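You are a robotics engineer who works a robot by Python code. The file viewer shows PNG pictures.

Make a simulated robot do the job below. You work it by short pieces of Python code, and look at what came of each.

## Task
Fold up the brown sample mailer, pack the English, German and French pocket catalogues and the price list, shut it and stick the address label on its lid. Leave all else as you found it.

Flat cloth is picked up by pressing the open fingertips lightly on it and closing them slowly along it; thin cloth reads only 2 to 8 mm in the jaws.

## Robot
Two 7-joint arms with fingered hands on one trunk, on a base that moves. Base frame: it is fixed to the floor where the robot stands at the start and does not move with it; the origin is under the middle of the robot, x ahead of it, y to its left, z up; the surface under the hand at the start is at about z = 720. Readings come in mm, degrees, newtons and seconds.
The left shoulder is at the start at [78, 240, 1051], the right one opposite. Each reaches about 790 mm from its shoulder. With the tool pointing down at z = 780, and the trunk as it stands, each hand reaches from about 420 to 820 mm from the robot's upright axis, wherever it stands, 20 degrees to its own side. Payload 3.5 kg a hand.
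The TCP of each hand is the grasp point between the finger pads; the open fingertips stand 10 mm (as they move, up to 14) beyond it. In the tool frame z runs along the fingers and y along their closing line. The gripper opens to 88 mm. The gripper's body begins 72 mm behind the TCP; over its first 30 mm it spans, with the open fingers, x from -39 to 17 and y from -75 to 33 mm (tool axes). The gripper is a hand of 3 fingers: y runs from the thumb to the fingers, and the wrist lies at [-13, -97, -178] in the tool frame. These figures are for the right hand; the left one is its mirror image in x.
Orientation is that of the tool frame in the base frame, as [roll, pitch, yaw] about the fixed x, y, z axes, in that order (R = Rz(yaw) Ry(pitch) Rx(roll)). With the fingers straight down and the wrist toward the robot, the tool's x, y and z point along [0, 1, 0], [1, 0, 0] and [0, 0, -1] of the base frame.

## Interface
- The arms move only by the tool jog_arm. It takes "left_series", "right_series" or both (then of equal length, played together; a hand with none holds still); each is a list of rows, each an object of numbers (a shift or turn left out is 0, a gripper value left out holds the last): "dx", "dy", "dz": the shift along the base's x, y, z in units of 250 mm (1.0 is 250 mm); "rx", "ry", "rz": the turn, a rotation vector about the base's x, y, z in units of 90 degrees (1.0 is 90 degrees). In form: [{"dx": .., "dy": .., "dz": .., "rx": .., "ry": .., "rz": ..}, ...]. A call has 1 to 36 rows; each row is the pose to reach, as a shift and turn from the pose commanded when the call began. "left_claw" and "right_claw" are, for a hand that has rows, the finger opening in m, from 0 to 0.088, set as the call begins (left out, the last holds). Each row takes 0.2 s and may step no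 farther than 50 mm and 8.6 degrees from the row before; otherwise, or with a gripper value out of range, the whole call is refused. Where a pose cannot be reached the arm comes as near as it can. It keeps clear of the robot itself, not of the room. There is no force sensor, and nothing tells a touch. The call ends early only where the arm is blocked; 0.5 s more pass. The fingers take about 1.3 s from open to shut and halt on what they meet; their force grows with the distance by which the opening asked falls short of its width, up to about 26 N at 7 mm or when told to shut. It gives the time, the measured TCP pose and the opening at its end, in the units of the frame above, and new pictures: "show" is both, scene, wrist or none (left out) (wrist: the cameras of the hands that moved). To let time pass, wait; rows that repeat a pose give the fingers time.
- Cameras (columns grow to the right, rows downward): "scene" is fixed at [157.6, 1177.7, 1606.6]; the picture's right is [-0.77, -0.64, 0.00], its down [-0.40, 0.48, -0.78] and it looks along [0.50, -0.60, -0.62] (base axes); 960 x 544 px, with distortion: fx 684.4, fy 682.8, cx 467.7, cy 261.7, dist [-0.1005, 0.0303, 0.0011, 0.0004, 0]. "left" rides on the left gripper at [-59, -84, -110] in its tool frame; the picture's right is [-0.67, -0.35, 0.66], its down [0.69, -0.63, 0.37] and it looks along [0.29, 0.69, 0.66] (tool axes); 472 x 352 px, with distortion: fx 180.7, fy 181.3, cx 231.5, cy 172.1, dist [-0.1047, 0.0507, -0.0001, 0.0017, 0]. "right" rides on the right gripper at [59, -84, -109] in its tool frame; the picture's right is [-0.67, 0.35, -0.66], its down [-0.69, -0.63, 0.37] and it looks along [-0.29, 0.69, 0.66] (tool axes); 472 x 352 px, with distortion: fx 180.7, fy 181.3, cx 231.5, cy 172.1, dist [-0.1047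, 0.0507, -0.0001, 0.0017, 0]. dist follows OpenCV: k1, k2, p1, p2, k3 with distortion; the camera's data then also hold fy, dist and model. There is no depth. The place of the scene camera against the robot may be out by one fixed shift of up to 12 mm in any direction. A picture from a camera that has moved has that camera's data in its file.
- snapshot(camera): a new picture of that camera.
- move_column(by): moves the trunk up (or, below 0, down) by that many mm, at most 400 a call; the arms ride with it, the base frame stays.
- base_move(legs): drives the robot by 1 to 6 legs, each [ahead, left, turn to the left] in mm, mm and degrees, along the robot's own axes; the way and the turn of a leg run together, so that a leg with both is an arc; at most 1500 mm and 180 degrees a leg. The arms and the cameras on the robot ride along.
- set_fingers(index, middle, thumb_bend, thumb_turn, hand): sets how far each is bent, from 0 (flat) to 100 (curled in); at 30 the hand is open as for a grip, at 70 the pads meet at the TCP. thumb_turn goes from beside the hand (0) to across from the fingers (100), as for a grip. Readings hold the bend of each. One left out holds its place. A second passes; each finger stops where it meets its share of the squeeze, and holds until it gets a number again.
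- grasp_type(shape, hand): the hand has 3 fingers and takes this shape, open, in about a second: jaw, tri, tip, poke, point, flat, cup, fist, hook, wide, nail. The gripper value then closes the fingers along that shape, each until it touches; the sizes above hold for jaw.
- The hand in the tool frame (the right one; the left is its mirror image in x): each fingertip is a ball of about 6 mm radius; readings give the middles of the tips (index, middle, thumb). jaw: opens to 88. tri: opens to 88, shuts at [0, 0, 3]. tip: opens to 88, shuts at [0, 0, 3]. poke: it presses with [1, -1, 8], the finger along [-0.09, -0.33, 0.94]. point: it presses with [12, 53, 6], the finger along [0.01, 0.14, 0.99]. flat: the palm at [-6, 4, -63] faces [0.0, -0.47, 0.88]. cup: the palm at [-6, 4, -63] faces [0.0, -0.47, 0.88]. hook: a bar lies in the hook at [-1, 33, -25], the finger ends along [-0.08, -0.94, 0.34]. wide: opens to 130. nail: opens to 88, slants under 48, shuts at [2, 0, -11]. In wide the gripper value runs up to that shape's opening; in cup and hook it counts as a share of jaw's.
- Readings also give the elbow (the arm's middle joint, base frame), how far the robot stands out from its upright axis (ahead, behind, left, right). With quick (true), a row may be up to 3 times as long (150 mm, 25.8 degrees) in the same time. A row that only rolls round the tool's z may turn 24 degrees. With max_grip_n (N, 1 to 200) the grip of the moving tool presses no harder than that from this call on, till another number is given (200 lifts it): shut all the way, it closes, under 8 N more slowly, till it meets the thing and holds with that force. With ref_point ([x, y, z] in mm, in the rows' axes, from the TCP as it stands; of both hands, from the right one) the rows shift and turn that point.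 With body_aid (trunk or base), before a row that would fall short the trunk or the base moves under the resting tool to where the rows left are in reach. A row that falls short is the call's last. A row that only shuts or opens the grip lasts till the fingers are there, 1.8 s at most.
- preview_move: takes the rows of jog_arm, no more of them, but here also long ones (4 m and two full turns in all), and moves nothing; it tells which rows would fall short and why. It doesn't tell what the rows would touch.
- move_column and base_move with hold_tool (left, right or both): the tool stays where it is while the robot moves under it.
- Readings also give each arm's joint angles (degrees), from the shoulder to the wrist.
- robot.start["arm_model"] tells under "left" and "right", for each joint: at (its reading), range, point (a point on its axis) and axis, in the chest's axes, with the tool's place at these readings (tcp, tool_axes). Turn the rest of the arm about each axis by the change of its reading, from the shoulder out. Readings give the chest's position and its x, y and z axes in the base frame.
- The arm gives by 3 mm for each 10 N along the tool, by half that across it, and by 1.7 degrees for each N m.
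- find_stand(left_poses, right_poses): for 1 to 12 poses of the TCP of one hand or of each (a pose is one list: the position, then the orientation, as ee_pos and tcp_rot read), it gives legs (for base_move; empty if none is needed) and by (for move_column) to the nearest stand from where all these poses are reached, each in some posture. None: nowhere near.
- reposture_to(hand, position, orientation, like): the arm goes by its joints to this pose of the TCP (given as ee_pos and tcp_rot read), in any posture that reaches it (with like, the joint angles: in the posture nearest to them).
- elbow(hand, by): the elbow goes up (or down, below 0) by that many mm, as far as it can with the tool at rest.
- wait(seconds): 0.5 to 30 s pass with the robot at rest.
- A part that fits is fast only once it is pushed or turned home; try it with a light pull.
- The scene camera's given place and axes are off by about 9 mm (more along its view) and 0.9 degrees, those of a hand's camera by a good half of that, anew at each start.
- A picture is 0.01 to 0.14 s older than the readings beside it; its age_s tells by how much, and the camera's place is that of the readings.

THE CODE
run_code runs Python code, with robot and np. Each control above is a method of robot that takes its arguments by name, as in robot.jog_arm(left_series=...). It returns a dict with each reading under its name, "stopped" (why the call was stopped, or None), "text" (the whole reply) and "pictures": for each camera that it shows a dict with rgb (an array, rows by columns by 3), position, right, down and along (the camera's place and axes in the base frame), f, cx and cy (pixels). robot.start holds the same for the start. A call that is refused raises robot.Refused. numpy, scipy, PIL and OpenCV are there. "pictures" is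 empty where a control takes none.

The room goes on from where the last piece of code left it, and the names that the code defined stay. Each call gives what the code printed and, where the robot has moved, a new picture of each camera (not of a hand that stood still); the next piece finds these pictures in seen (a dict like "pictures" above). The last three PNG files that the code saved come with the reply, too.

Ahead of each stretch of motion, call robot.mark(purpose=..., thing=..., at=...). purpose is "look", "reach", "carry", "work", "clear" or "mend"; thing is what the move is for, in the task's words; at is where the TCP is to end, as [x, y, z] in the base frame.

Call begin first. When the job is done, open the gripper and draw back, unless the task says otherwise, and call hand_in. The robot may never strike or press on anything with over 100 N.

Request:
begin()

```text
The code runs in /workdir/runs/start0.
t: 0.0
left_ee_pos: [360.0, 429.4, 1008.6]
left_tcp_rot: [-179.9, 0.0, 90.0]
left_gripper_width: 87.8
left_shape: jaw
left_bend: [30.0, 30.0, 30.0, 97.0]
left_fingertips: [[-5.4, 49.3, 1.6], [9.1, 49.6, 3.1], [-0.2, -49.9, 1.0]]
left_joint angles: [-29.3, 80.0, 75.4, 129.0, 123.8, -100.8, 56.4]
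left_elbow: [26.0, 539.0, 1051.0]
right_ee_pos: [447.2, -315.9, 1035.1]
right_tcp_rot: [-179.9, 0.0, 90.0]
right_gripper_width: 87.4
right_shape: jaw
right_bend: [30.0, 30.0, 30.0, 97.0]
right_fingertips: [[5.0, 49.3, 1.9], [-8.6, 49.8, 3.5], [-0.1, -49.6, 1.0]]
right_joint angles: [84.0, 111.8, -42.7, 130.2, -110.9, 85.6, -155.5]
right_elbow: [132.8, -520.3, 1161.2]
trunk travel left (down, up): [-139.0, 315.0]
robot x, y, heading: [-2.1, 0.2, -0.0]
stands out: [511.0, 236.0, 603.0, 591.0]
chest position: [50.4, 0.7, 1054.6]
chest axes: [[0.9654, -0.0001, -0.2607], [0.0, 1.0, -0.0003], [0.2607, 0.0003, 0.9654]]
at 0 s; pictures: scene, right, left
```

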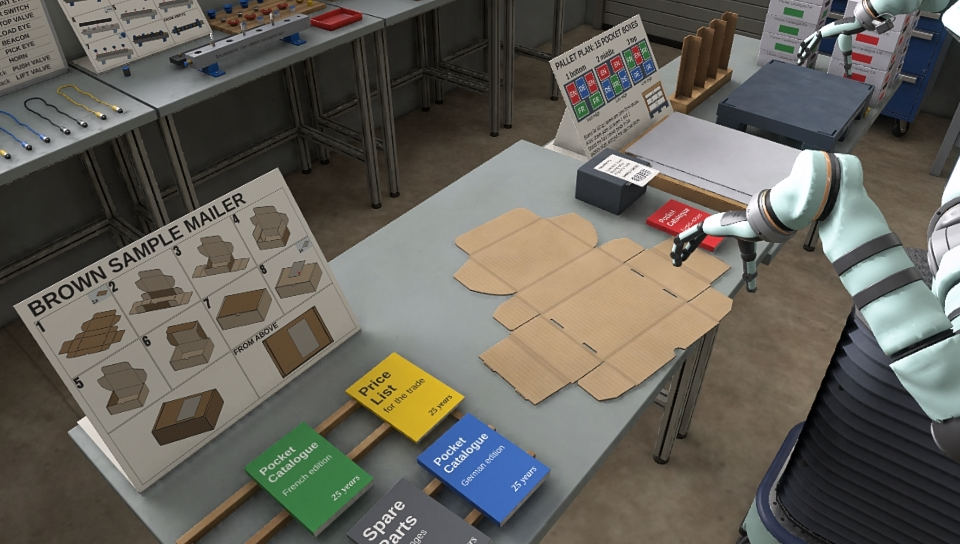

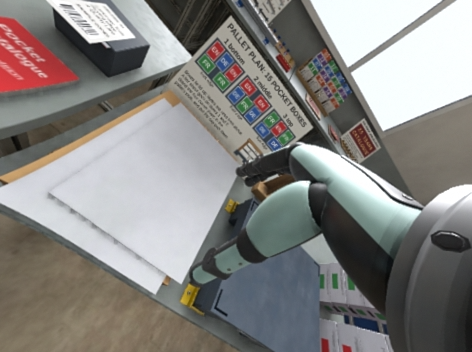

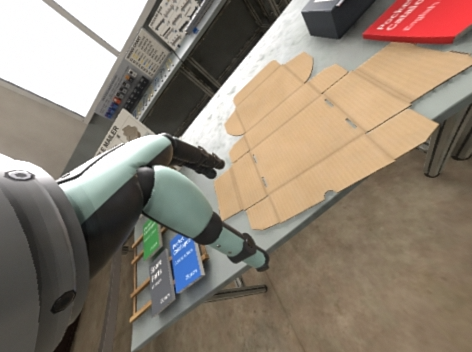

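```python
import cv2, json
from PIL import Image
print(robot.start.keys())
for k,v in robot.start.items():
    if k!='pictures' and k!='text': print(k, v)
P=robot.start['pictures']
for c in P:
    print(c,{k:v for k,v in P[c].items() if k!='rgb'})
im=P['scene']['rgb']
def crop(im,x0,y0,x1,y1,s,name):
    a=cv2.resize(im[y0:y1,x0:x1],None,fx=s,fy=s,interpolation=cv2.INTER_CUBIC)
    Image.fromarray(a).save(name)
crop(im,0,160,380,500,4,'a.png')
crop(im,430,130,760,420,4,'b.png')
crop(im,160,330,570,544,3,'c.png')
```

```text
dict_keys(['stopped', 'text', 't', 'left_ee_pos', 'left_tcp_rot', 'left_gripper_width', 'left_shape', 'left_bend', 'left_fingertips', 'left_joint angles', 'left_elbow', 'right_ee_pos', 'right_tcp_rot', 'right_gripper_width', 'right_shape', 'right_bend', 'right_fingertips', 'right_joint angles', 'right_elbow', 'trunk travel left (down, up)', 'robot x, y, heading', 'stands out', 'chest position', 'chest axes', 'pictures', 'arm_model'])
stopped None
t 0.0
left_ee_pos [360.0, 429.4, 1008.6]
left_tcp_rot [-179.9, 0.0, 90.0]
left_gripper_width 87.8
left_shape jaw
left_bend [30.0, 30.0, 30.0, 97.0]
left_fingertips [[-5.4, 49.3, 1.6], [9.1, 49.6, 3.1], [-0.2, -49.9, 1.0]]
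left_joint angles [-29.3, 80.0, 75.4, 129.0, 123.8, -100.8, 56.4]
left_elbow [26.0, 539.0, 1051.0]
right_ee_pos [447.2, -315.9, 1035.1]
right_tcp_rot [-179.9, 0.0, 90.0]
right_gripper_width 87.4
right_shape jaw
right_bend [30.0, 30.0, 30.0, 97.0]
right_fingertips [[5.0, 49.3, 1.9], [-8.6, 49.8, 3.5], [-0.1, -49.6, 1.0]]
right_joint angles [84.0, 111.8, -42.7, 130.2, -110.9, 85.6, -155.5]
right_elbow [132.8, -520.3, 1161.2]
trunk travel left (down, up) [-139.0, 315.0]
robot x, y, heading [-2.1, 0.2, -0.0]
stands out [511.0, 236.0, 603.0, 591.0]
chest position [50.4, 0.7, 1054.6]
chest axes [[0.9654, -0.0001, -0.2607], [0.0, 1.0, -0.0003], [0.2607, 0.0003, 0.9654]]
arm_model {'left': {'at': [-29.33, 79.99, 75.43, 129.04, 123.77, -100.77, 56.4], 'range': [[-66.0, 170.0], [-23.0, 147.0], [-147.0, 147.0], [2.0, 144.0], [-164.0, 164.0], [-164.0, 164.0], [-172.0, 172.0]], 'point': [[37.3, 172.7, 0.8], [27.5, 239.3, 3.2], [7.3, 326.7, -7.5], [-21.4, 537.5, -11.3], [43.5, 524.6, 58.2], [167.4, 442.0, 183.1], [210.9, 442.0, 149.4]], 'axis': [[0.0008, -0.9553, -0.2958], [0.8729, 0.1449, -0.4658], [0.2237, -0.9675, 0.1181], [0.7357, 0.0881, -0.6715], [-0.6374, 0.4251, -0.6426], [-0.8377, -0.4782, -0.2638], [-0.7902, 0.0003, 0.6128]], 'slides': [False, False, False, False, False, False, False], 'tcp': [307.5, 429.3, 36.9], 'tool_axes': [[0.001, 1.0, 0.0008], [0.965, -0.0012, 0.2623], [0.2623, 0.0005, -0.965]]}, 'right': {'at': [83.98, 111.77, -42.71, 130.17, -110.9, 85.55, -155.45], 'range': [[-66.0, 170.0], [-23.0, 147.0], [-147.0, 147.0], [2.0, 144.0], [-164.0, 164.0], [-164.0, 164.0], [-172.0, 172.0]], 'point': [[37.3, -173.3, 0.6], [57.1, -235.5, 17.7], [49.8, -321.3, 45.0], [54.6, -517.4, 127.4], [123.7, -469.6, 173.6], [244.9, -329.2, 232.0], [288.3, -329.2, 198.3]], 'axis': [[-0.0006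, -0.9554, 0.2952], [-0.1027, -0.2936, -0.9504], [-0.08, -0.9499, 0.3021], [-0.6589, 0.2778, 0.6991], [0.6232, 0.7221, 0.3004], [0.1744, 0.7879, -0.5906], [0.7899, 0.0003, -0.6132]], 'slides': [False, False, False, False, False, False, False], 'tcp': [385.0, -316.5, 85.8], 'tool_axes': [[-0.0002, 1.0, 0.0003], [0.9651, 0.0001, 0.2618], [0.2618, 0.0003, -0.9651]]}}
scene {'position': array([ 157.6, 1177.7, 1606.6]), 'right': array([-0.7694, -0.6387,  0.    ]), 'down': array([-0.3984,  0.4799, -0.7816]), 'along': array([ 0.4993, -0.6014, -0.6237]), 'f': 684.4, 'cx': 467.7, 'cy': 261.7, 'fy': 682.8, 'dist': array([-0.1005,  0.0303,  0.0011,  0.0004,  0.    ]), 'model': 'radial', 'age_s': 0.098}
right {'position': array([ 363.2, -256.7, 1145.7]), 'right': array([ 0.3487, -0.6696,  0.6559]), 'down': array([-0.6295, -0.6858, -0.3654]), 'along': array([ 0.6944, -0.2855, -0.6606]), 'f': 180.7, 'cx': 231.5, 'cy': 172.1, 'fy': 181.3, 'dist': array([-1.047e-01,  5.070e-02, -1.000e-04,  1.700e-03,  0.000e+00]), 'model': 'radial', 'age_s': 0.049}
left {'position': array([ 275.7,  372.2, 1117.2]), 'right': array([-0.3496, -0.669 , -0.6559]), 'down': array([-0.6286,  0.6865, -0.3652]), 'along': array([ 0.6946,  0.2846, -0.6606]), 'f': 180.7, 'cx': 231.5, 'cy': 172.1, 'fy': 181.3, 'dist': array([-1.047e-01,  5.070e-02, -1.000e-04,  1.700e-03,  0.000e+00]), 'model': 'radial', 'age_s': 0.046}
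at 0 s; pictures: a.png, b.png, c.png
```

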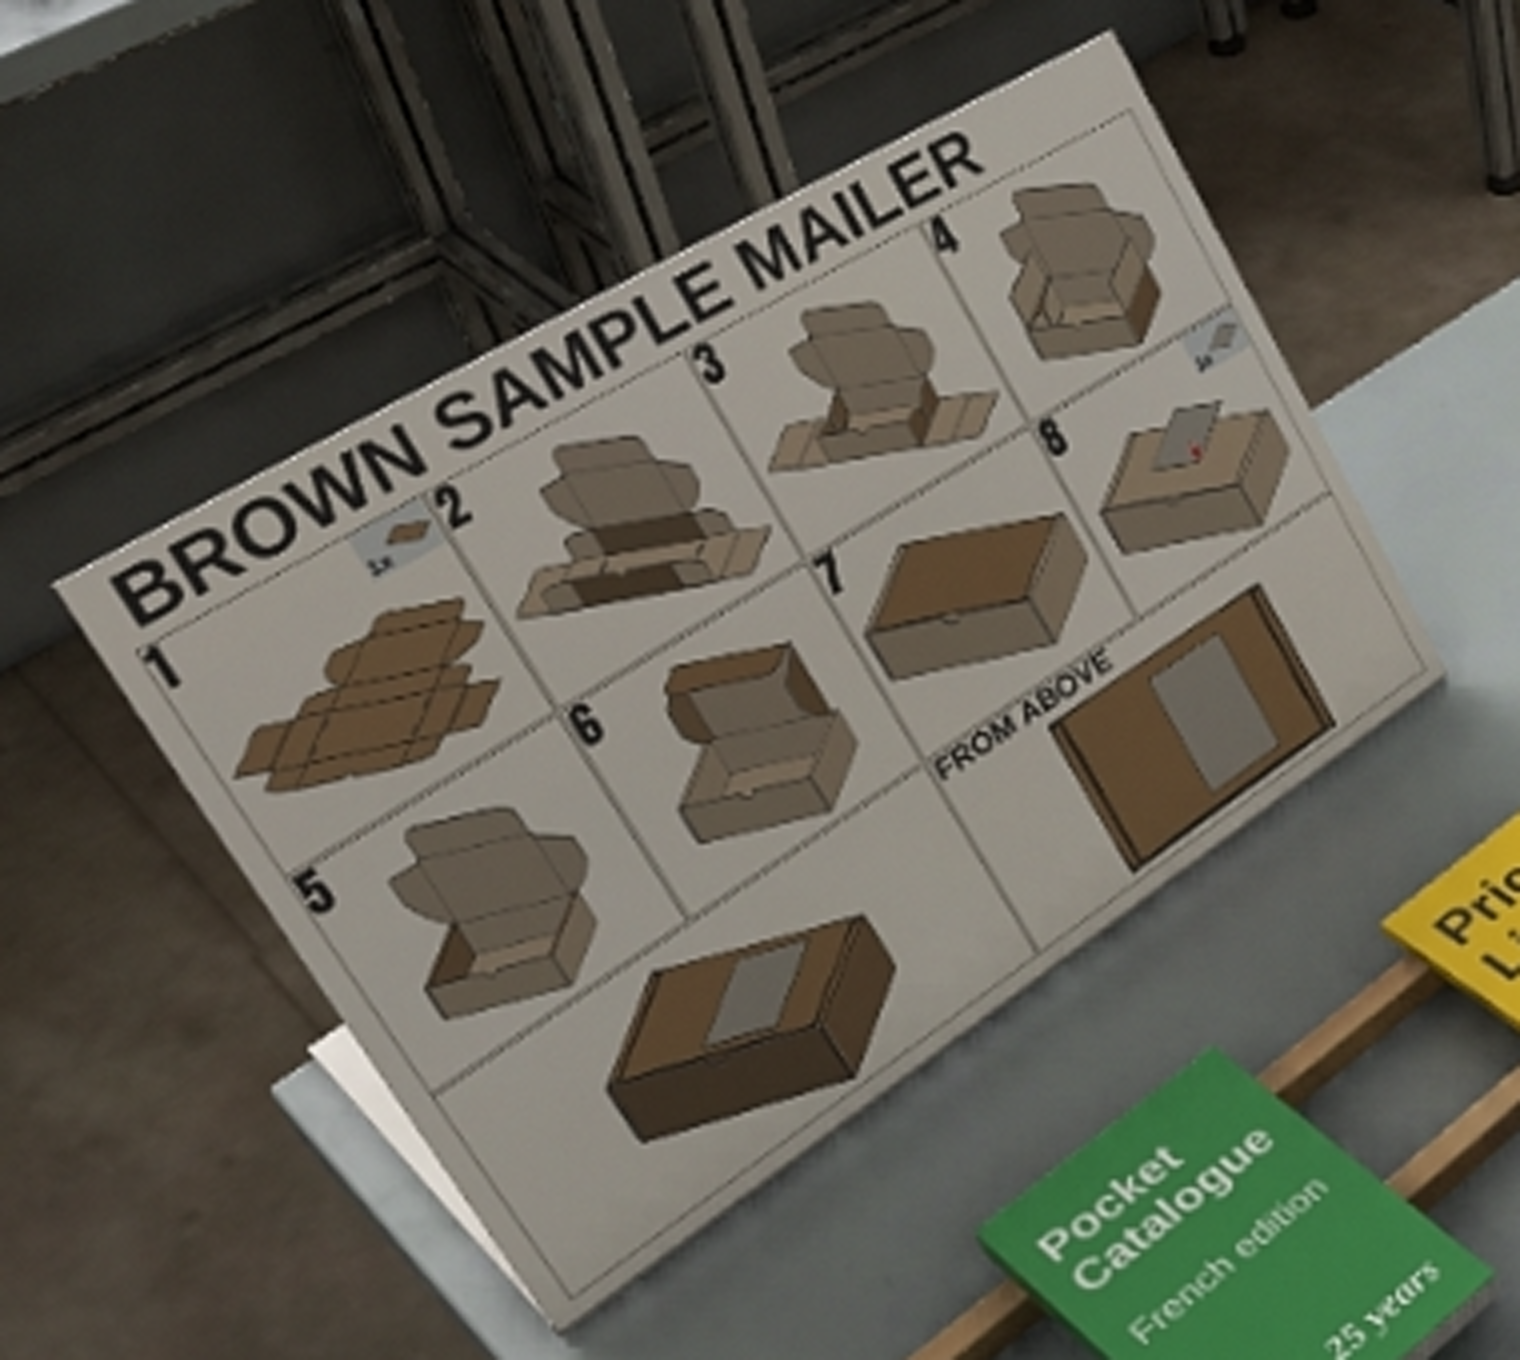

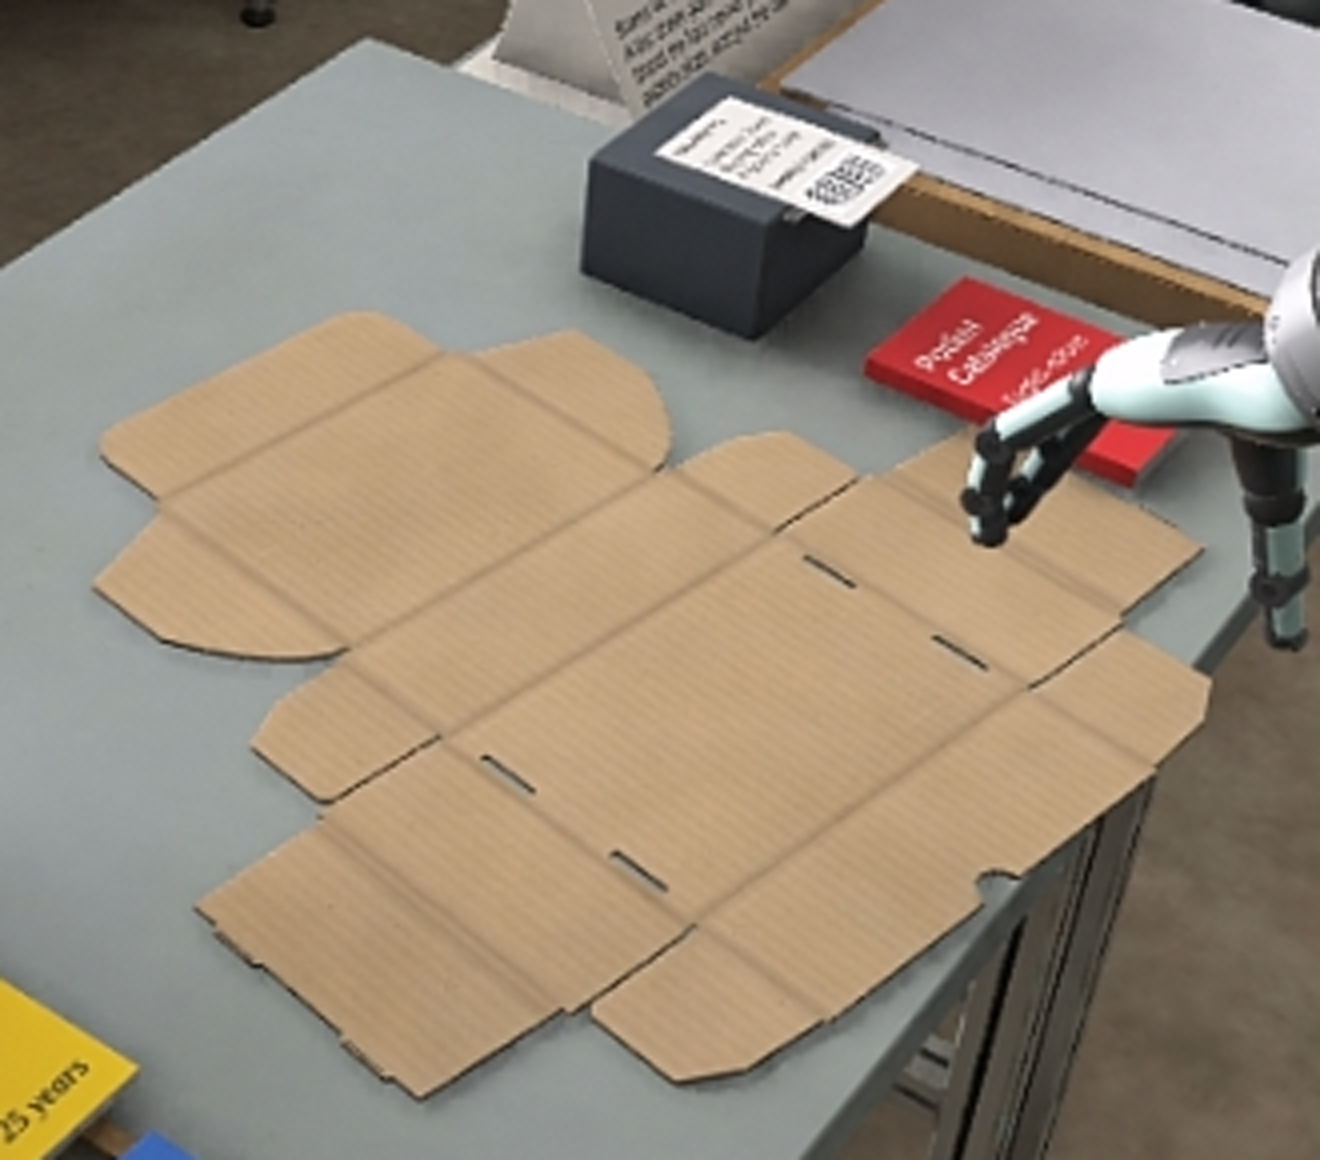

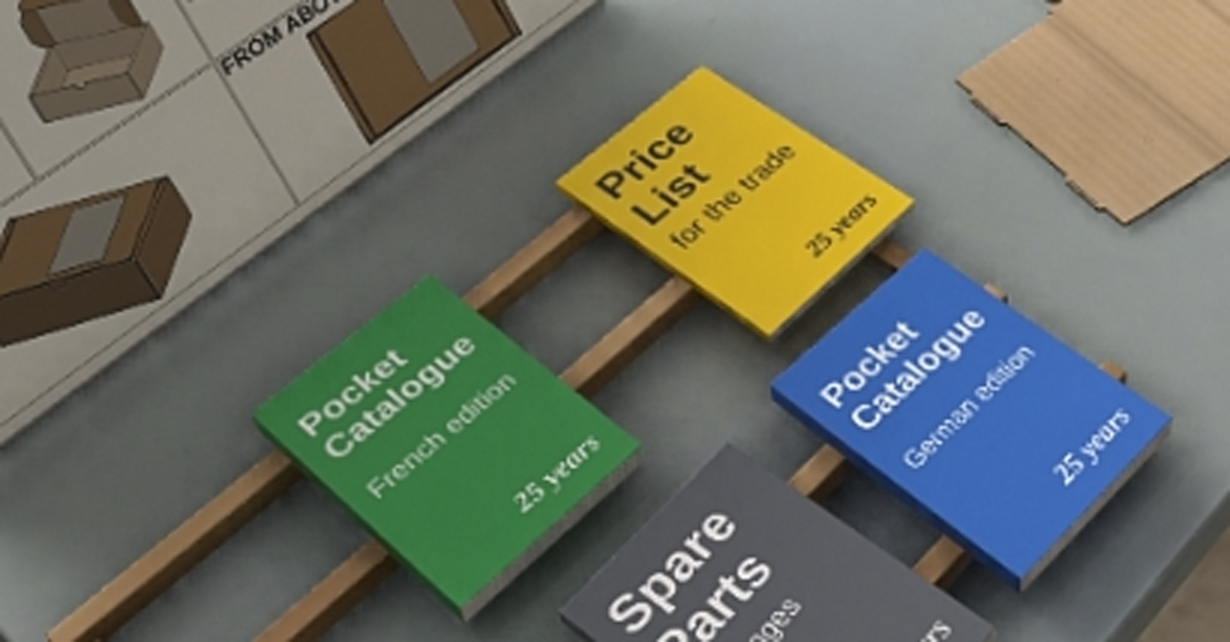

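```python
from scipy.spatial.transform import Rotation as Rot
def camR(c): return np.array([c['right'],c['down'],c['along']],float)
def camK(c): return np.array([[c['f'],0,c['cx']],[0,c['fy'],c['cy']],[0,0,1.]])
def proj(c,X):
    X=np.asarray(X,float); sh=X.shape[:-1]
    Y=(X.reshape(-1,3)-c['position'])@camR(c).T
    z=np.where(Y[:,2]>1,Y[:,2],np.nan)
    x=Y[:,0]/z;y=Y[:,1]/z
    k1,k2,p1,p2,k3=c['dist'];r2=x*x+y*y
    d=1+k1*r2+k2*r2*r2+k3*r2**3
    xd=x*d+2*p1*x*y+p2*(r2+2*x*x); yd=y*d+p1*(r2+2*y*y)+2*p2*x*y
    return np.stack([c['f']*xd+c['cx'],c['fy']*yd+c['cy']],-1).reshape(*sh,2)
def ray(c,u,v):
    p=cv2.undistortPointsIter(np.array([[[u,v]]],float),camK(c),np.array(c['dist'],float),None,None,(3,100,1e-9))[0,0]
    d=camR(c).T@np.array([p[0],p[1],1.]); return d/np.linalg.norm(d)
def onz(c,u,v,z):
    d=ray(c,u,v); return c['position']+d*(z-c['position'][2])/d[2]
def tri(obs):
    A=np.zeros((3,3));b=np.zeros(3)
    for c,u,v in obs:
        d=ray(c,u,v);M=np.eye(3)-np.outer(d,d);A+=M;b+=M@c['position']
    X=np.linalg.solve(A,b)
    return X,[np.round(proj(c,X)-[u,v],1) for c,u,v in obs]
def ortho(c,z,x0,x1,y0,y1,s,name=None,grid=50):
    # picture: up = +x, left = +y
    xs=np.arange(x1,x0,-1/s); ys=np.arange(y1,y0,-1/s)
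    Y,X=np.meshgrid(ys,xs)
    uv=proj(c,np.stack([X,Y,np.full_like(X,z)],-1)).astype(np.float32)
    uv=np.nan_to_num(uv,nan=-10)
    o=cv2.remap(c['rgb'],uv[...,0],uv[...,1],cv2.INTER_CUBIC)
    if grid:
        o2=o.copy()
        for x in range(int(np.ceil(x0/grid))*grid,int(x1),grid):
            r=int(round((x1-x)*s)); cv2.line(o2,(0,r),(o.shape[1],r),(0,255,255),1); cv2.putText(o,str(x),(2,r-2),0,0.45,(255,255,0),1);cv2.putText(o2,str(x),(2,r-2),0,0.45,(255,255,0),1)
        for y in range(int(np.ceil(y0/grid))*grid,int(y1),grid):
            r=int(round((y1-y)*s)); cv2.line(o2,(r,0),(r,o.shape[0]),(0,255,255),1); cv2.putText(o,str(y),(r+2,12),0,0.45,(255,255,0),1);cv2.putText(o2,str(y),(r+2,12),0,0.45,(255,255,0),1)
        o=cv2.addWeighted(o,0.7,o2,0.3,0)
    if name: Image.fromarray(o).save(name)
    return o
S0=P['scene'];L0=P['left'];R0=P['right']
ortho(S0,720,300,1050,-200,1050,1.2,'a.png')
ortho(L0,720,300,1050,-200,1050,1.2,'b.png')
crop(L0['rgb'],130,0,472,330,4,'c.png')
```

```text
at 0 s; pictures: a.png, b.png, c.png
```

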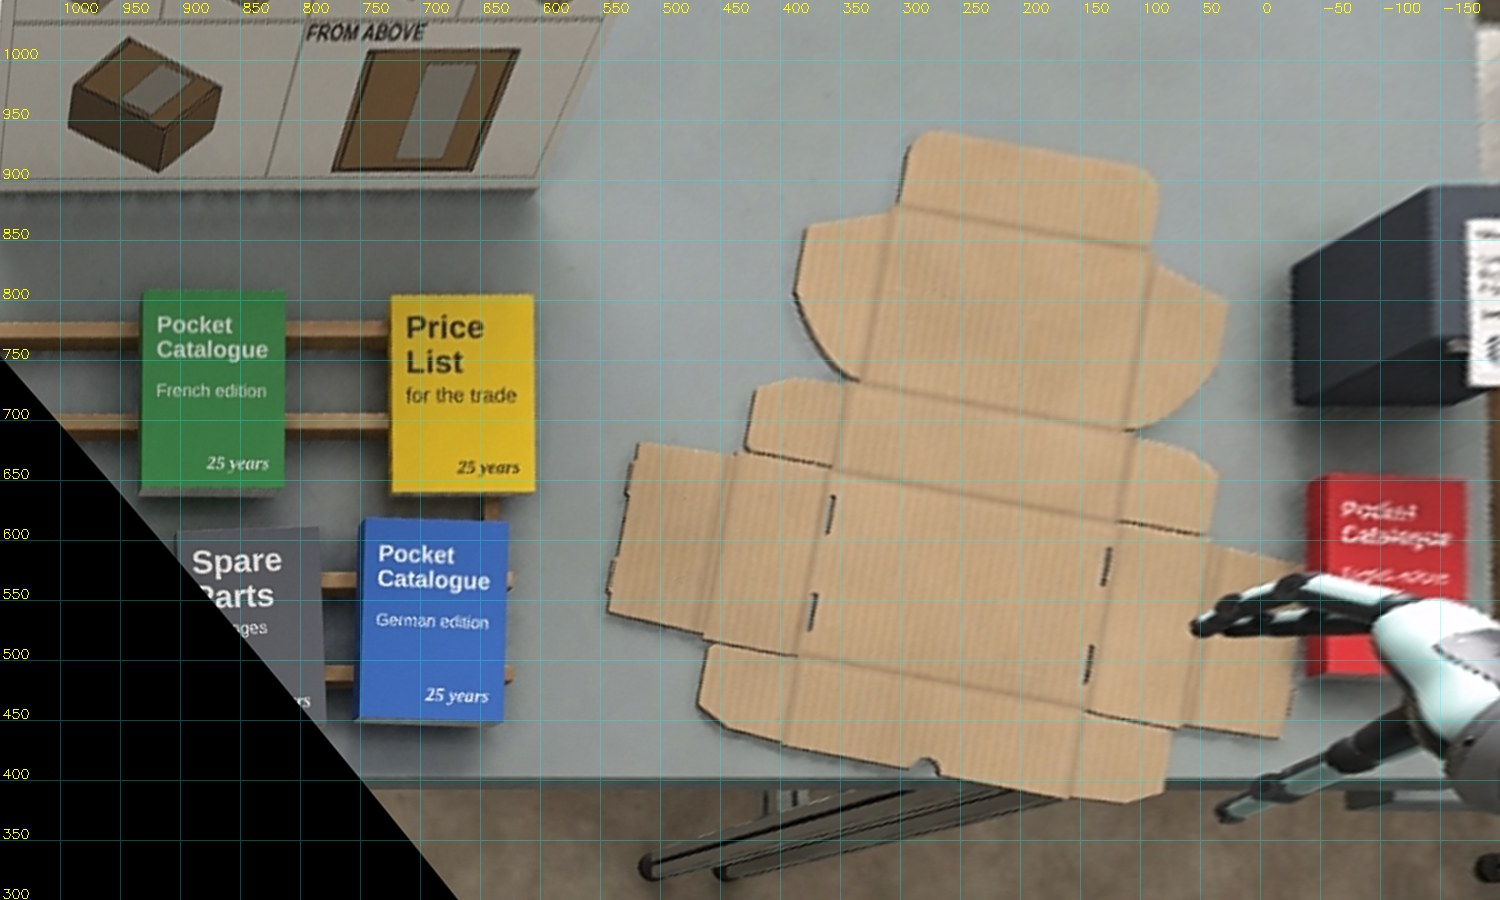

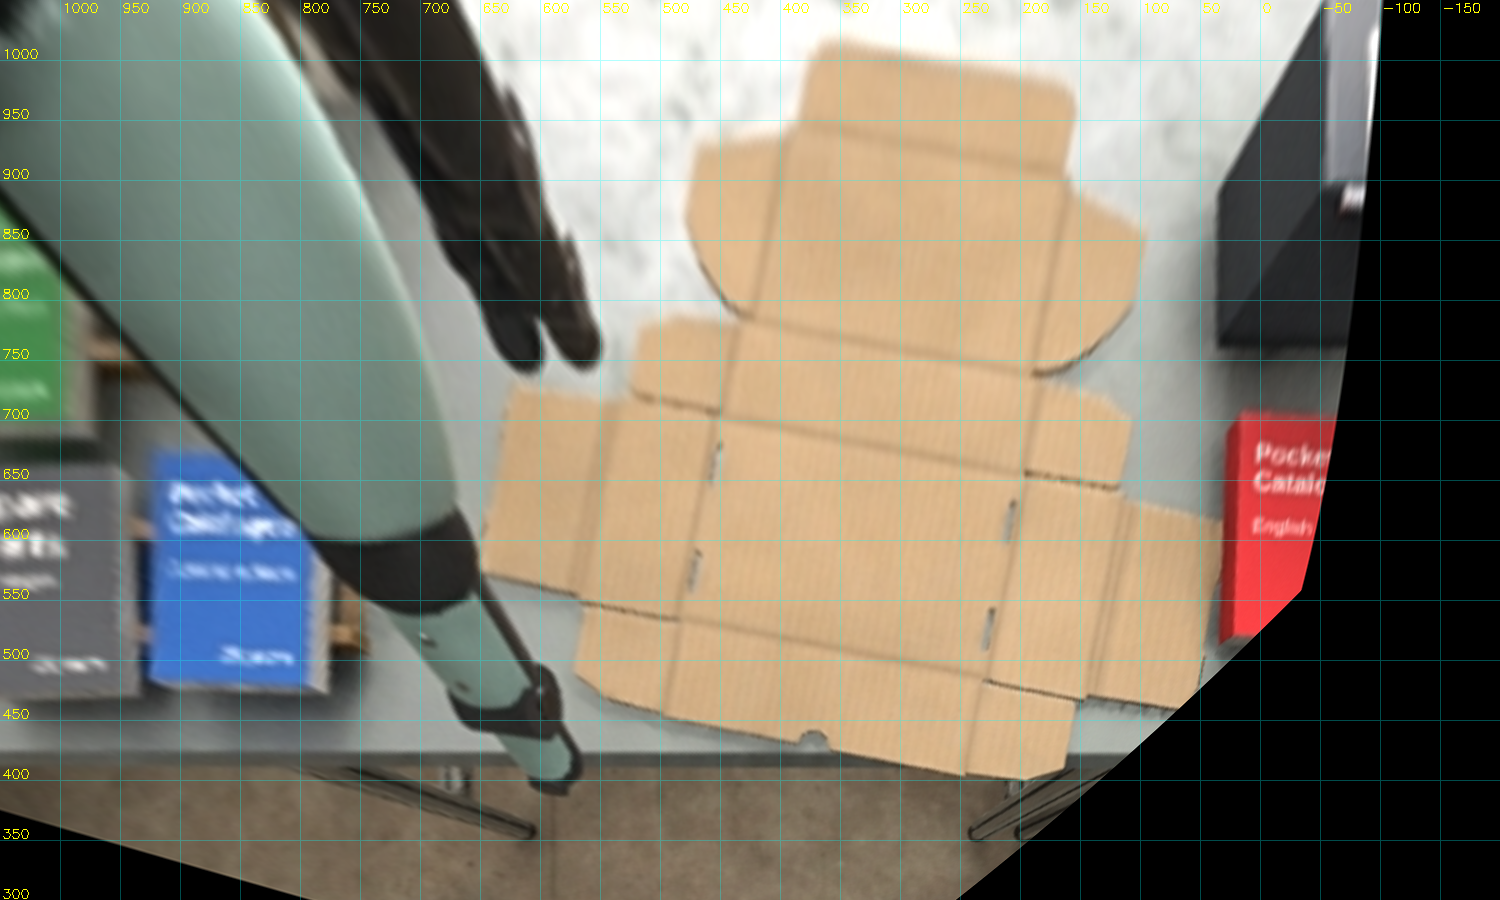

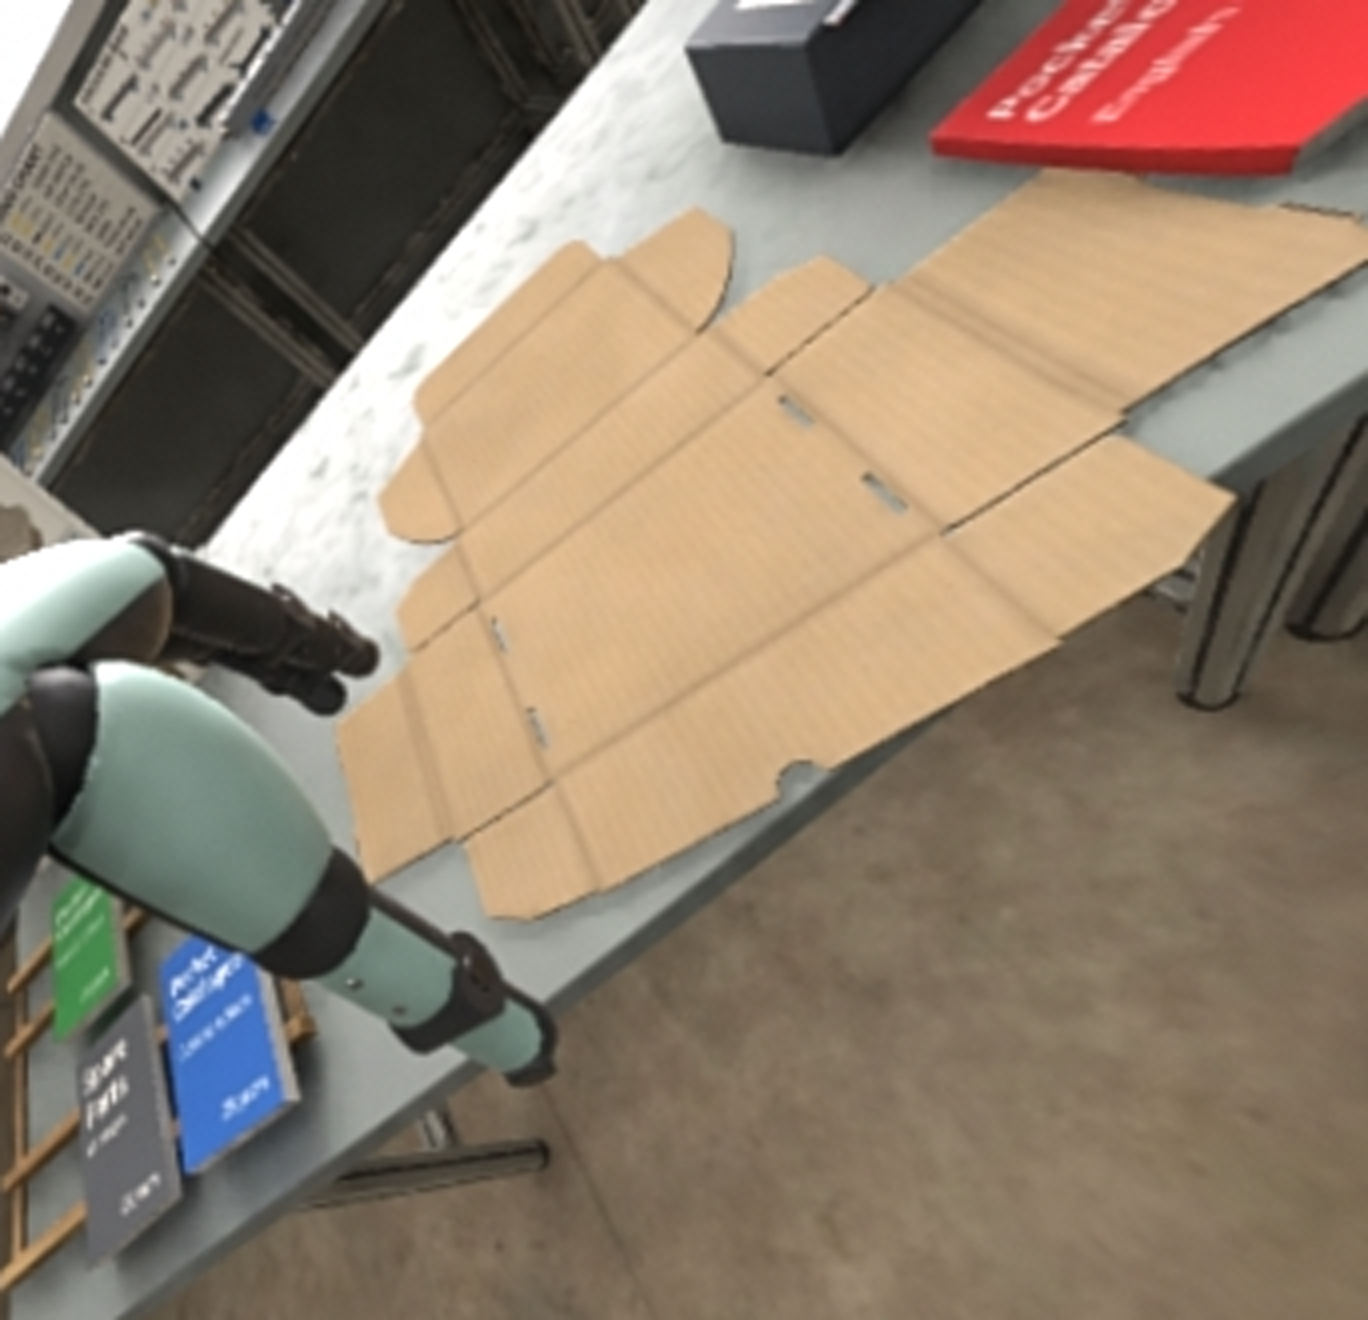

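```python
def cs(u,v): return ((u+.5)/4-.5+430,(v+.5)/4-.5+130)
def cl(u,v): return ((u+.5)/4-.5+130,(v+.5)/4-.5)
pairs={'sFR':((830,572),(796,411)),'sNR':((960,652),(884,492)),'sFL':((508,774),(500,634)),'sNL':((640,872),(539,727)),
'cFR':((777,532),(768,376)),'cNR':((1030,688),(945,533)),'cNL':((694,927),(552,781)),'cFL':((440,738),(477,604)),
'lidR':((447,352),(612,258)),'lidL':((160,500),(424,430)),'hinR':((664,468),(699,333)),'hinL':((346,651),(462,535)),
'innerNL':((420,1098),(372,880)),'innerFL':((195,908),(336,725)),'earNR':((1211,680),(1235,495)),'frNR':((1156,770),(1060,640)),'frNL':((826,1018),(600,890)),
'prn_bot':((755,338),(836,153)),'prn_bot2':((581,270),(724,143)),'red':((865,358),(932,135))}
for k,(a,b) in pairs.items():
    X,r=tri([(S0,*cs(*a)),(L0,*cl(*b))]); print(k,X.round(1),r)
crop(R0['rgb'],0,0,300,300,4,'a.png')
crop(S0['rgb'],540,100,800,280,5,'b.png')
```

```text
sFR [528.4 250.5 822.1] [array([0.1, 0.4]), array([-0.2, -0.4])]
sNR [457.2 266.2 826.6] [array([-0.4, -0.7]), array([0.4, 0.6])]
sFL [578.4 436.  804.9] [array([-0.3, -0.7]), array([0.3, 0.5])]
sNL [505.6 449.5 805.7] [array([-0.9, -1.5]), array([0.7, 1.1])]
cFR [561.4 239.6 820.2] [array([0.2, 1. ]), array([-0.4, -0.9])]
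cNR [423.4 269.3 828. ] [array([-0.8, -1.2]), array([1. , 1.2])]
cNL [474.2 460.7 804.8] [array([-1.4, -2.1]), array([1. , 1.7])]
cFL [613.  436.1 804.4] [array([-0.1, -0.3]), array([0.1, 0.2])]
lidR [773.1 200.7 803.5] [array([-0. ,  1.9]), array([-0.4, -1.4])]
lidL [812.1 383.3 800.5] [array([0.1, 0.8]), array([-0.2, -0.5])]
hinR [626.3 232.8 819.8] [array([0.2, 1.8]), array([-0.5, -1.5])]
hinL [678.1 415.2 801.8] [array([0.1, 0.5]), array([-0.1, -0.3])]
innerNL [513.4 593.9 794.4] [array([-1.7, -2.6]), array([0.9, 1.6])]
innerFL [638.2 573.2 795.9] [array([-0.6, -1.5]), array([0.4, 0.8])]
earNR [363.7 228.9 841.3] [array([-2.4, -2.3]), array([5. , 3.1])]
frNR [363.5 281.2 827.5] [array([-2.8, -2.6]), array([4.1, 3.4])]
frNL [410.6 470.4 805.5] [array([-2.4, -2.6]), array([1.7, 2.5])]
prn_bot [644.8 116.4 823.4] [array([-0.1,  2.4]), array([-0.2, -2.5])]
prn_bot2 [753.2 107.9 812.9] [array([-0.2,  2.8]), array([-0.3, -2.6])]
red [586.1 113.6 835.7] [array([0. , 2.6]), array([-0.2, -3.2])]
at 0 s; pictures: a.png, b.png
```

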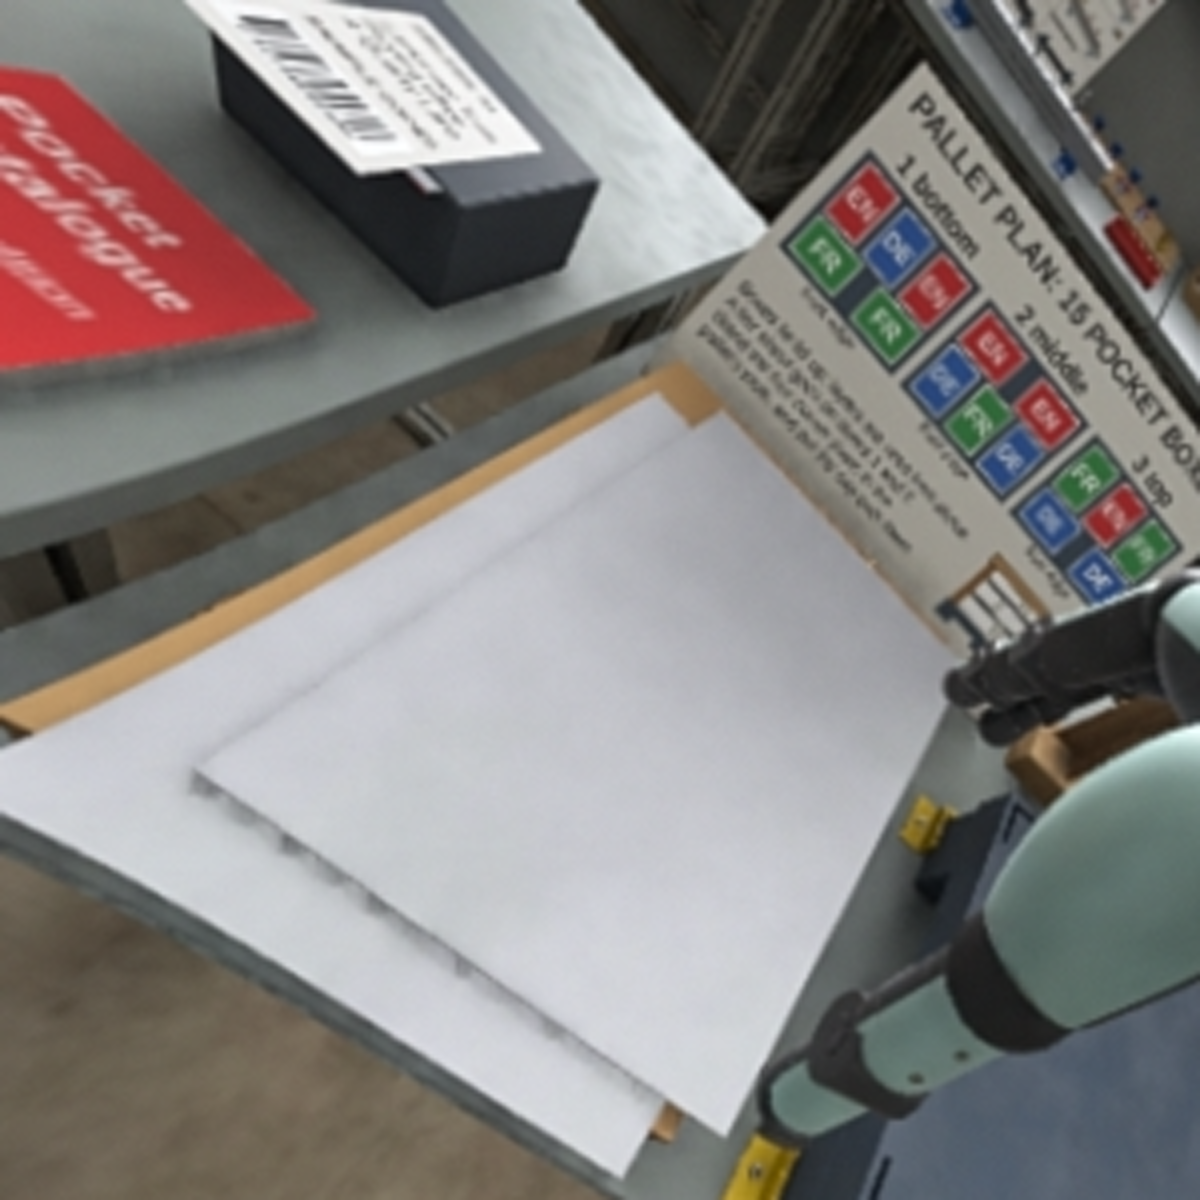

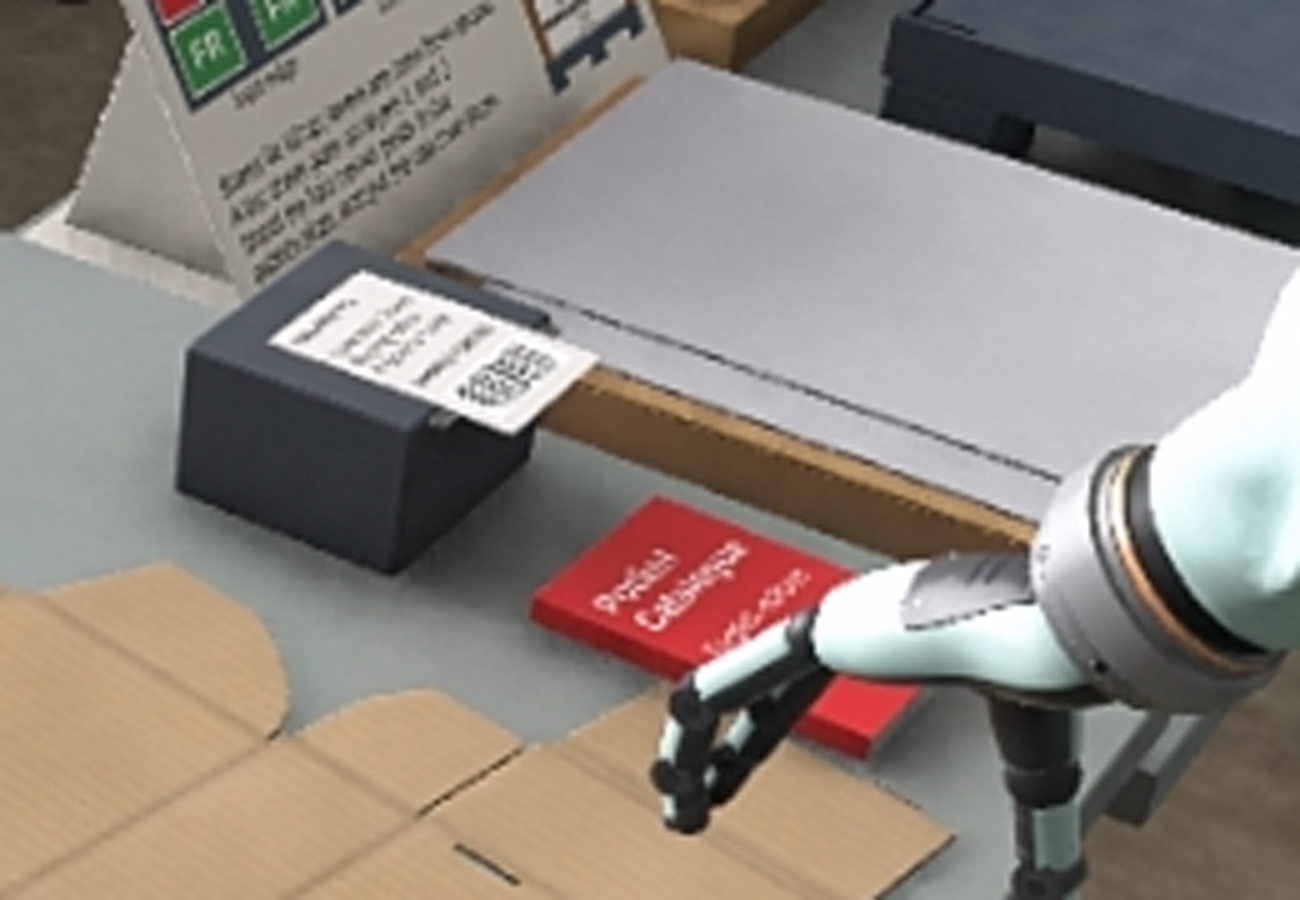

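```python
def Rof(rpy): return Rot.from_euler('xyz',rpy,degrees=True).as_matrix()
def tips(r,h):
    return np.array(r[h+'_ee_pos'])+np.array(r[h+'_fingertips'])@Rof(r[h+'_tcp_rot']).T
def show(c,x0,y0,x1,y1,s,name,pts=None,lines=None,ticks=True,gain=1.0):
    a=cv2.resize(c['rgb'][y0:y1,x0:x1],None,fx=s,fy=s,interpolation=cv2.INTER_CUBIC)
    if gain!=1: a=np.clip(255*(a/255.)**(1/gain),0,255).astype(np.uint8)
    T=lambda p:(int(round((p[0]-x0+.5)*s-.5)),int(round((p[1]-y0+.5)*s-.5)))
    if pts is not None:
        for p in proj(c,np.array(pts,float)):
            if np.all(np.isfinite(p)) and np.abs(p).max()<5000: cv2.circle(a,T(p),3,(255,0,0),-1)
    if lines is not None:
        for l in lines:
            l=np.array(l,float)
            for i in range(len(l)-1):
                q=proj(c,np.linspace(l[i],l[i+1],12))
                for j in range(11):
                    if np.all(np.isfinite(q[j:j+2])) and np.abs(q[j:j+2]).max()<1500: cv2.line(a,T(q[j]),T(q[j+1]),(0,255,0),1,cv2.LINE_AA)
    if ticks:
        st=10 if s>=4 else (20 if s>=2.5 else 50)
        for u in range((x0//st+1)*st,x1,st):
            X=T((u,y0))[0]; cv2.line(a,(X,0),(X,8),(255,255,0),1); cv2.putText(a,str(u),(X-12,20),0,0.38,(255,255,0),1)
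        for v in range((y0//st+1)*st,y1,st):
            Y=T((x0,v))[1]; cv2.line(a,(0,Y),(8,Y),(255,255,0),1); cv2.putText(a,str(v),(10,Y+4),0,0.38,(255,255,0),1)
    Image.fromarray(a).save(name); return a
st0=robot.start
print(proj(S0,tips(st0,'left')),proj(S0,tips(st0,'right')))
print(proj(L0,tips(st0,'left')),proj(R0,tips(st0,'right')))
show(S0,650,200,790,310,8,'a.png',pts=tips(st0,'left'),gain=1.4)
show(S0,770,0,900,100,8,'b.png',pts=tips(st0,'right'),gain=1.4)
show(L0,170,120,310,290,6,'c.png',pts=tips(st0,'left'),gain=1.4);
```

```text
[[672.5780093  266.5543464 ]
 [667.50617179 272.33173721]
 [737.94687072 297.80434806]] [[790.2661787   74.894288  ]
 [791.89930691  73.65128793]
 [837.60918792  86.93724774]]
[[222.46867801 163.92222036]
 [214.16427436 174.21866827]
 [265.50058382 262.36769491]] [[240.343455   166.53407648]
 [248.0107415  175.9591895 ]
 [198.70635533 264.07153617]]
at 0 s; pictures: a.png, b.png, c.png
```

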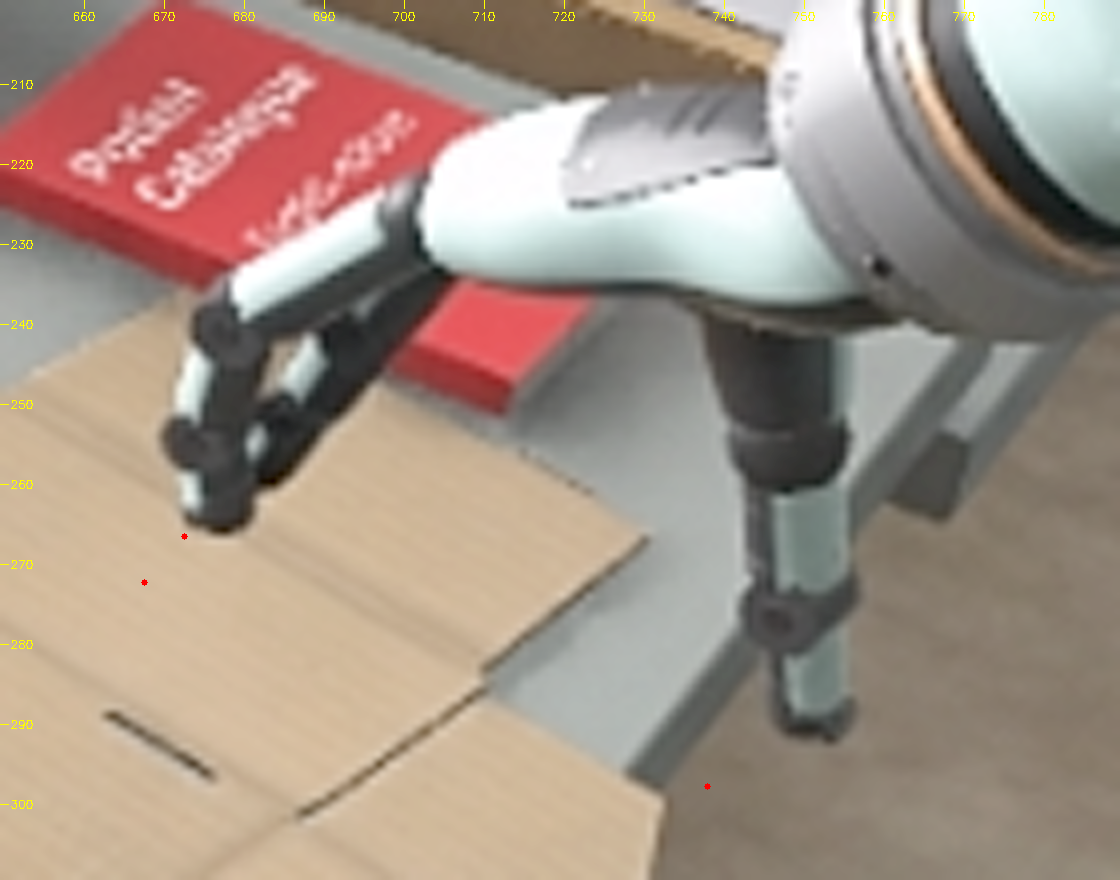

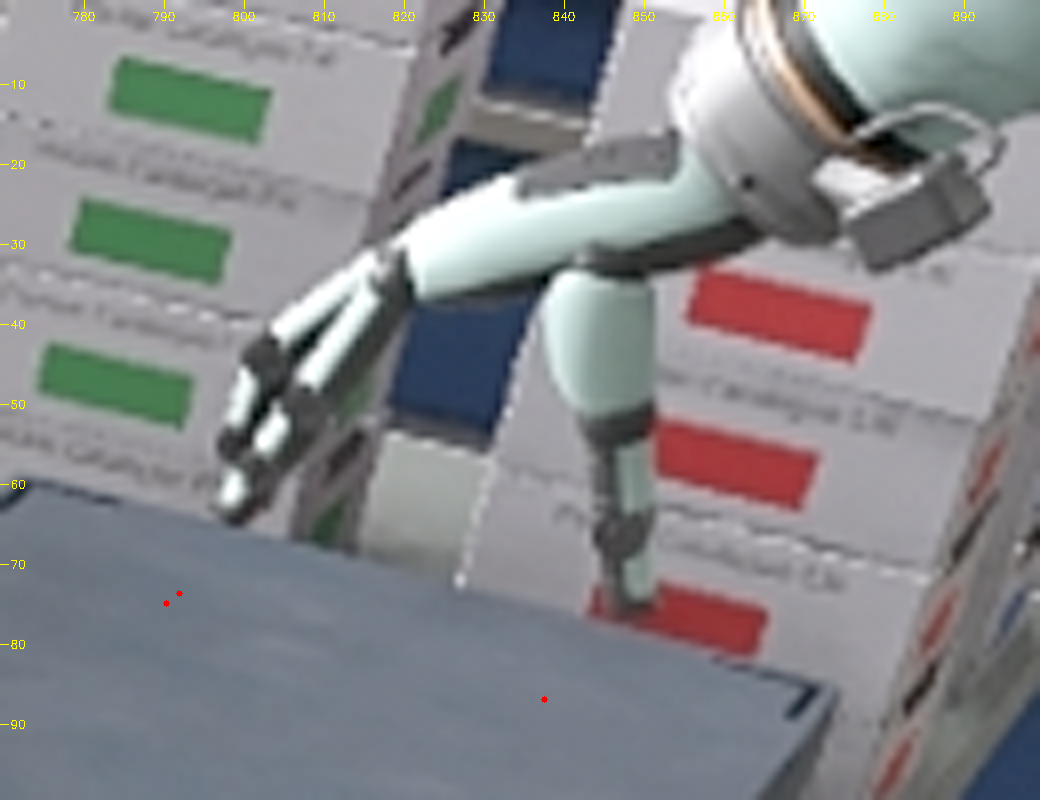

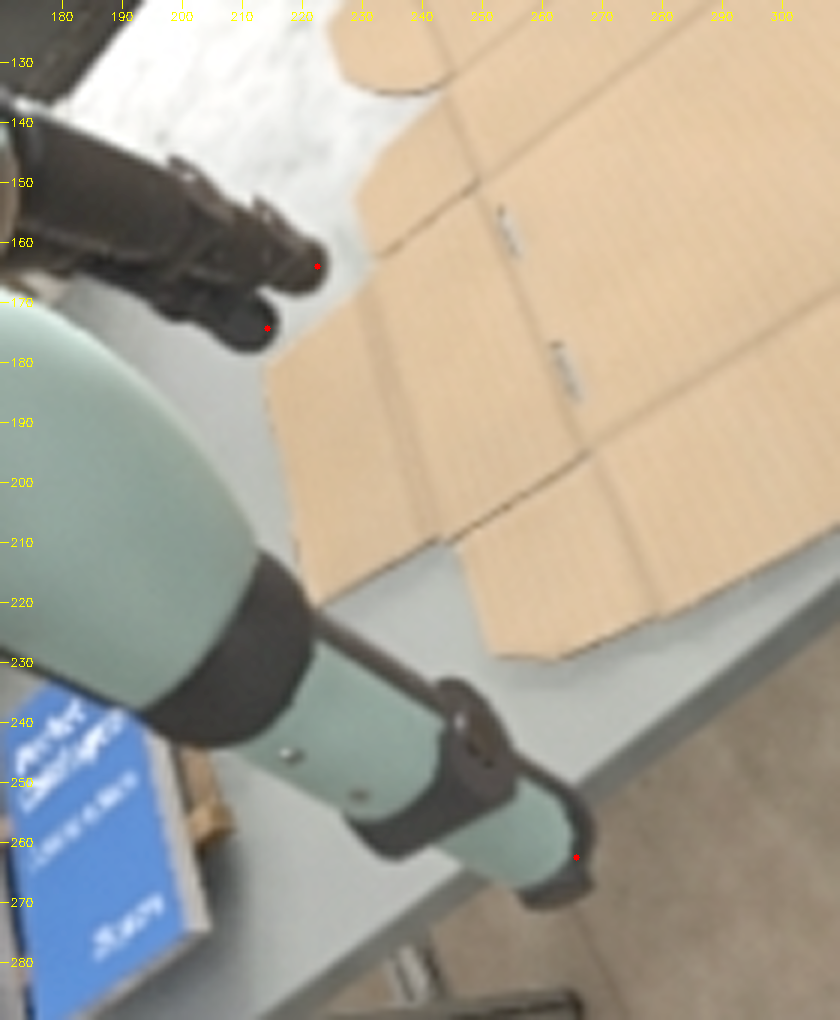

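```python
def snap(cam,n=1):
    cs_=[robot.snapshot(camera=cam)['pictures'][cam] for i in range(n)]
    c=dict(cs_[-1]); c['rgb']=np.mean([q['rgb'].astype(float) for q in cs_],0).round().astype(np.uint8)
    return c
r=robot.snapshot(camera='scene'); print(r.keys(), r['text'][:300])
S0a=r['pictures']['scene']
print(np.abs(S0a['rgb'].astype(float)-S0['rgb']).mean())
show(S0,440,195,620,330,8,'a.png',gain=1.0)
show(S0,470,290,650,410,8,'b.png',gain=1.0)
show(S0,585,220,745,360,8,'c.png',gain=1.0);
```

```text
dict_keys(['stopped', 'text', 'taken', 'pictures']) taken
0.7970786100898692
at 0 s; pictures: a.png, b.png, c.png
```

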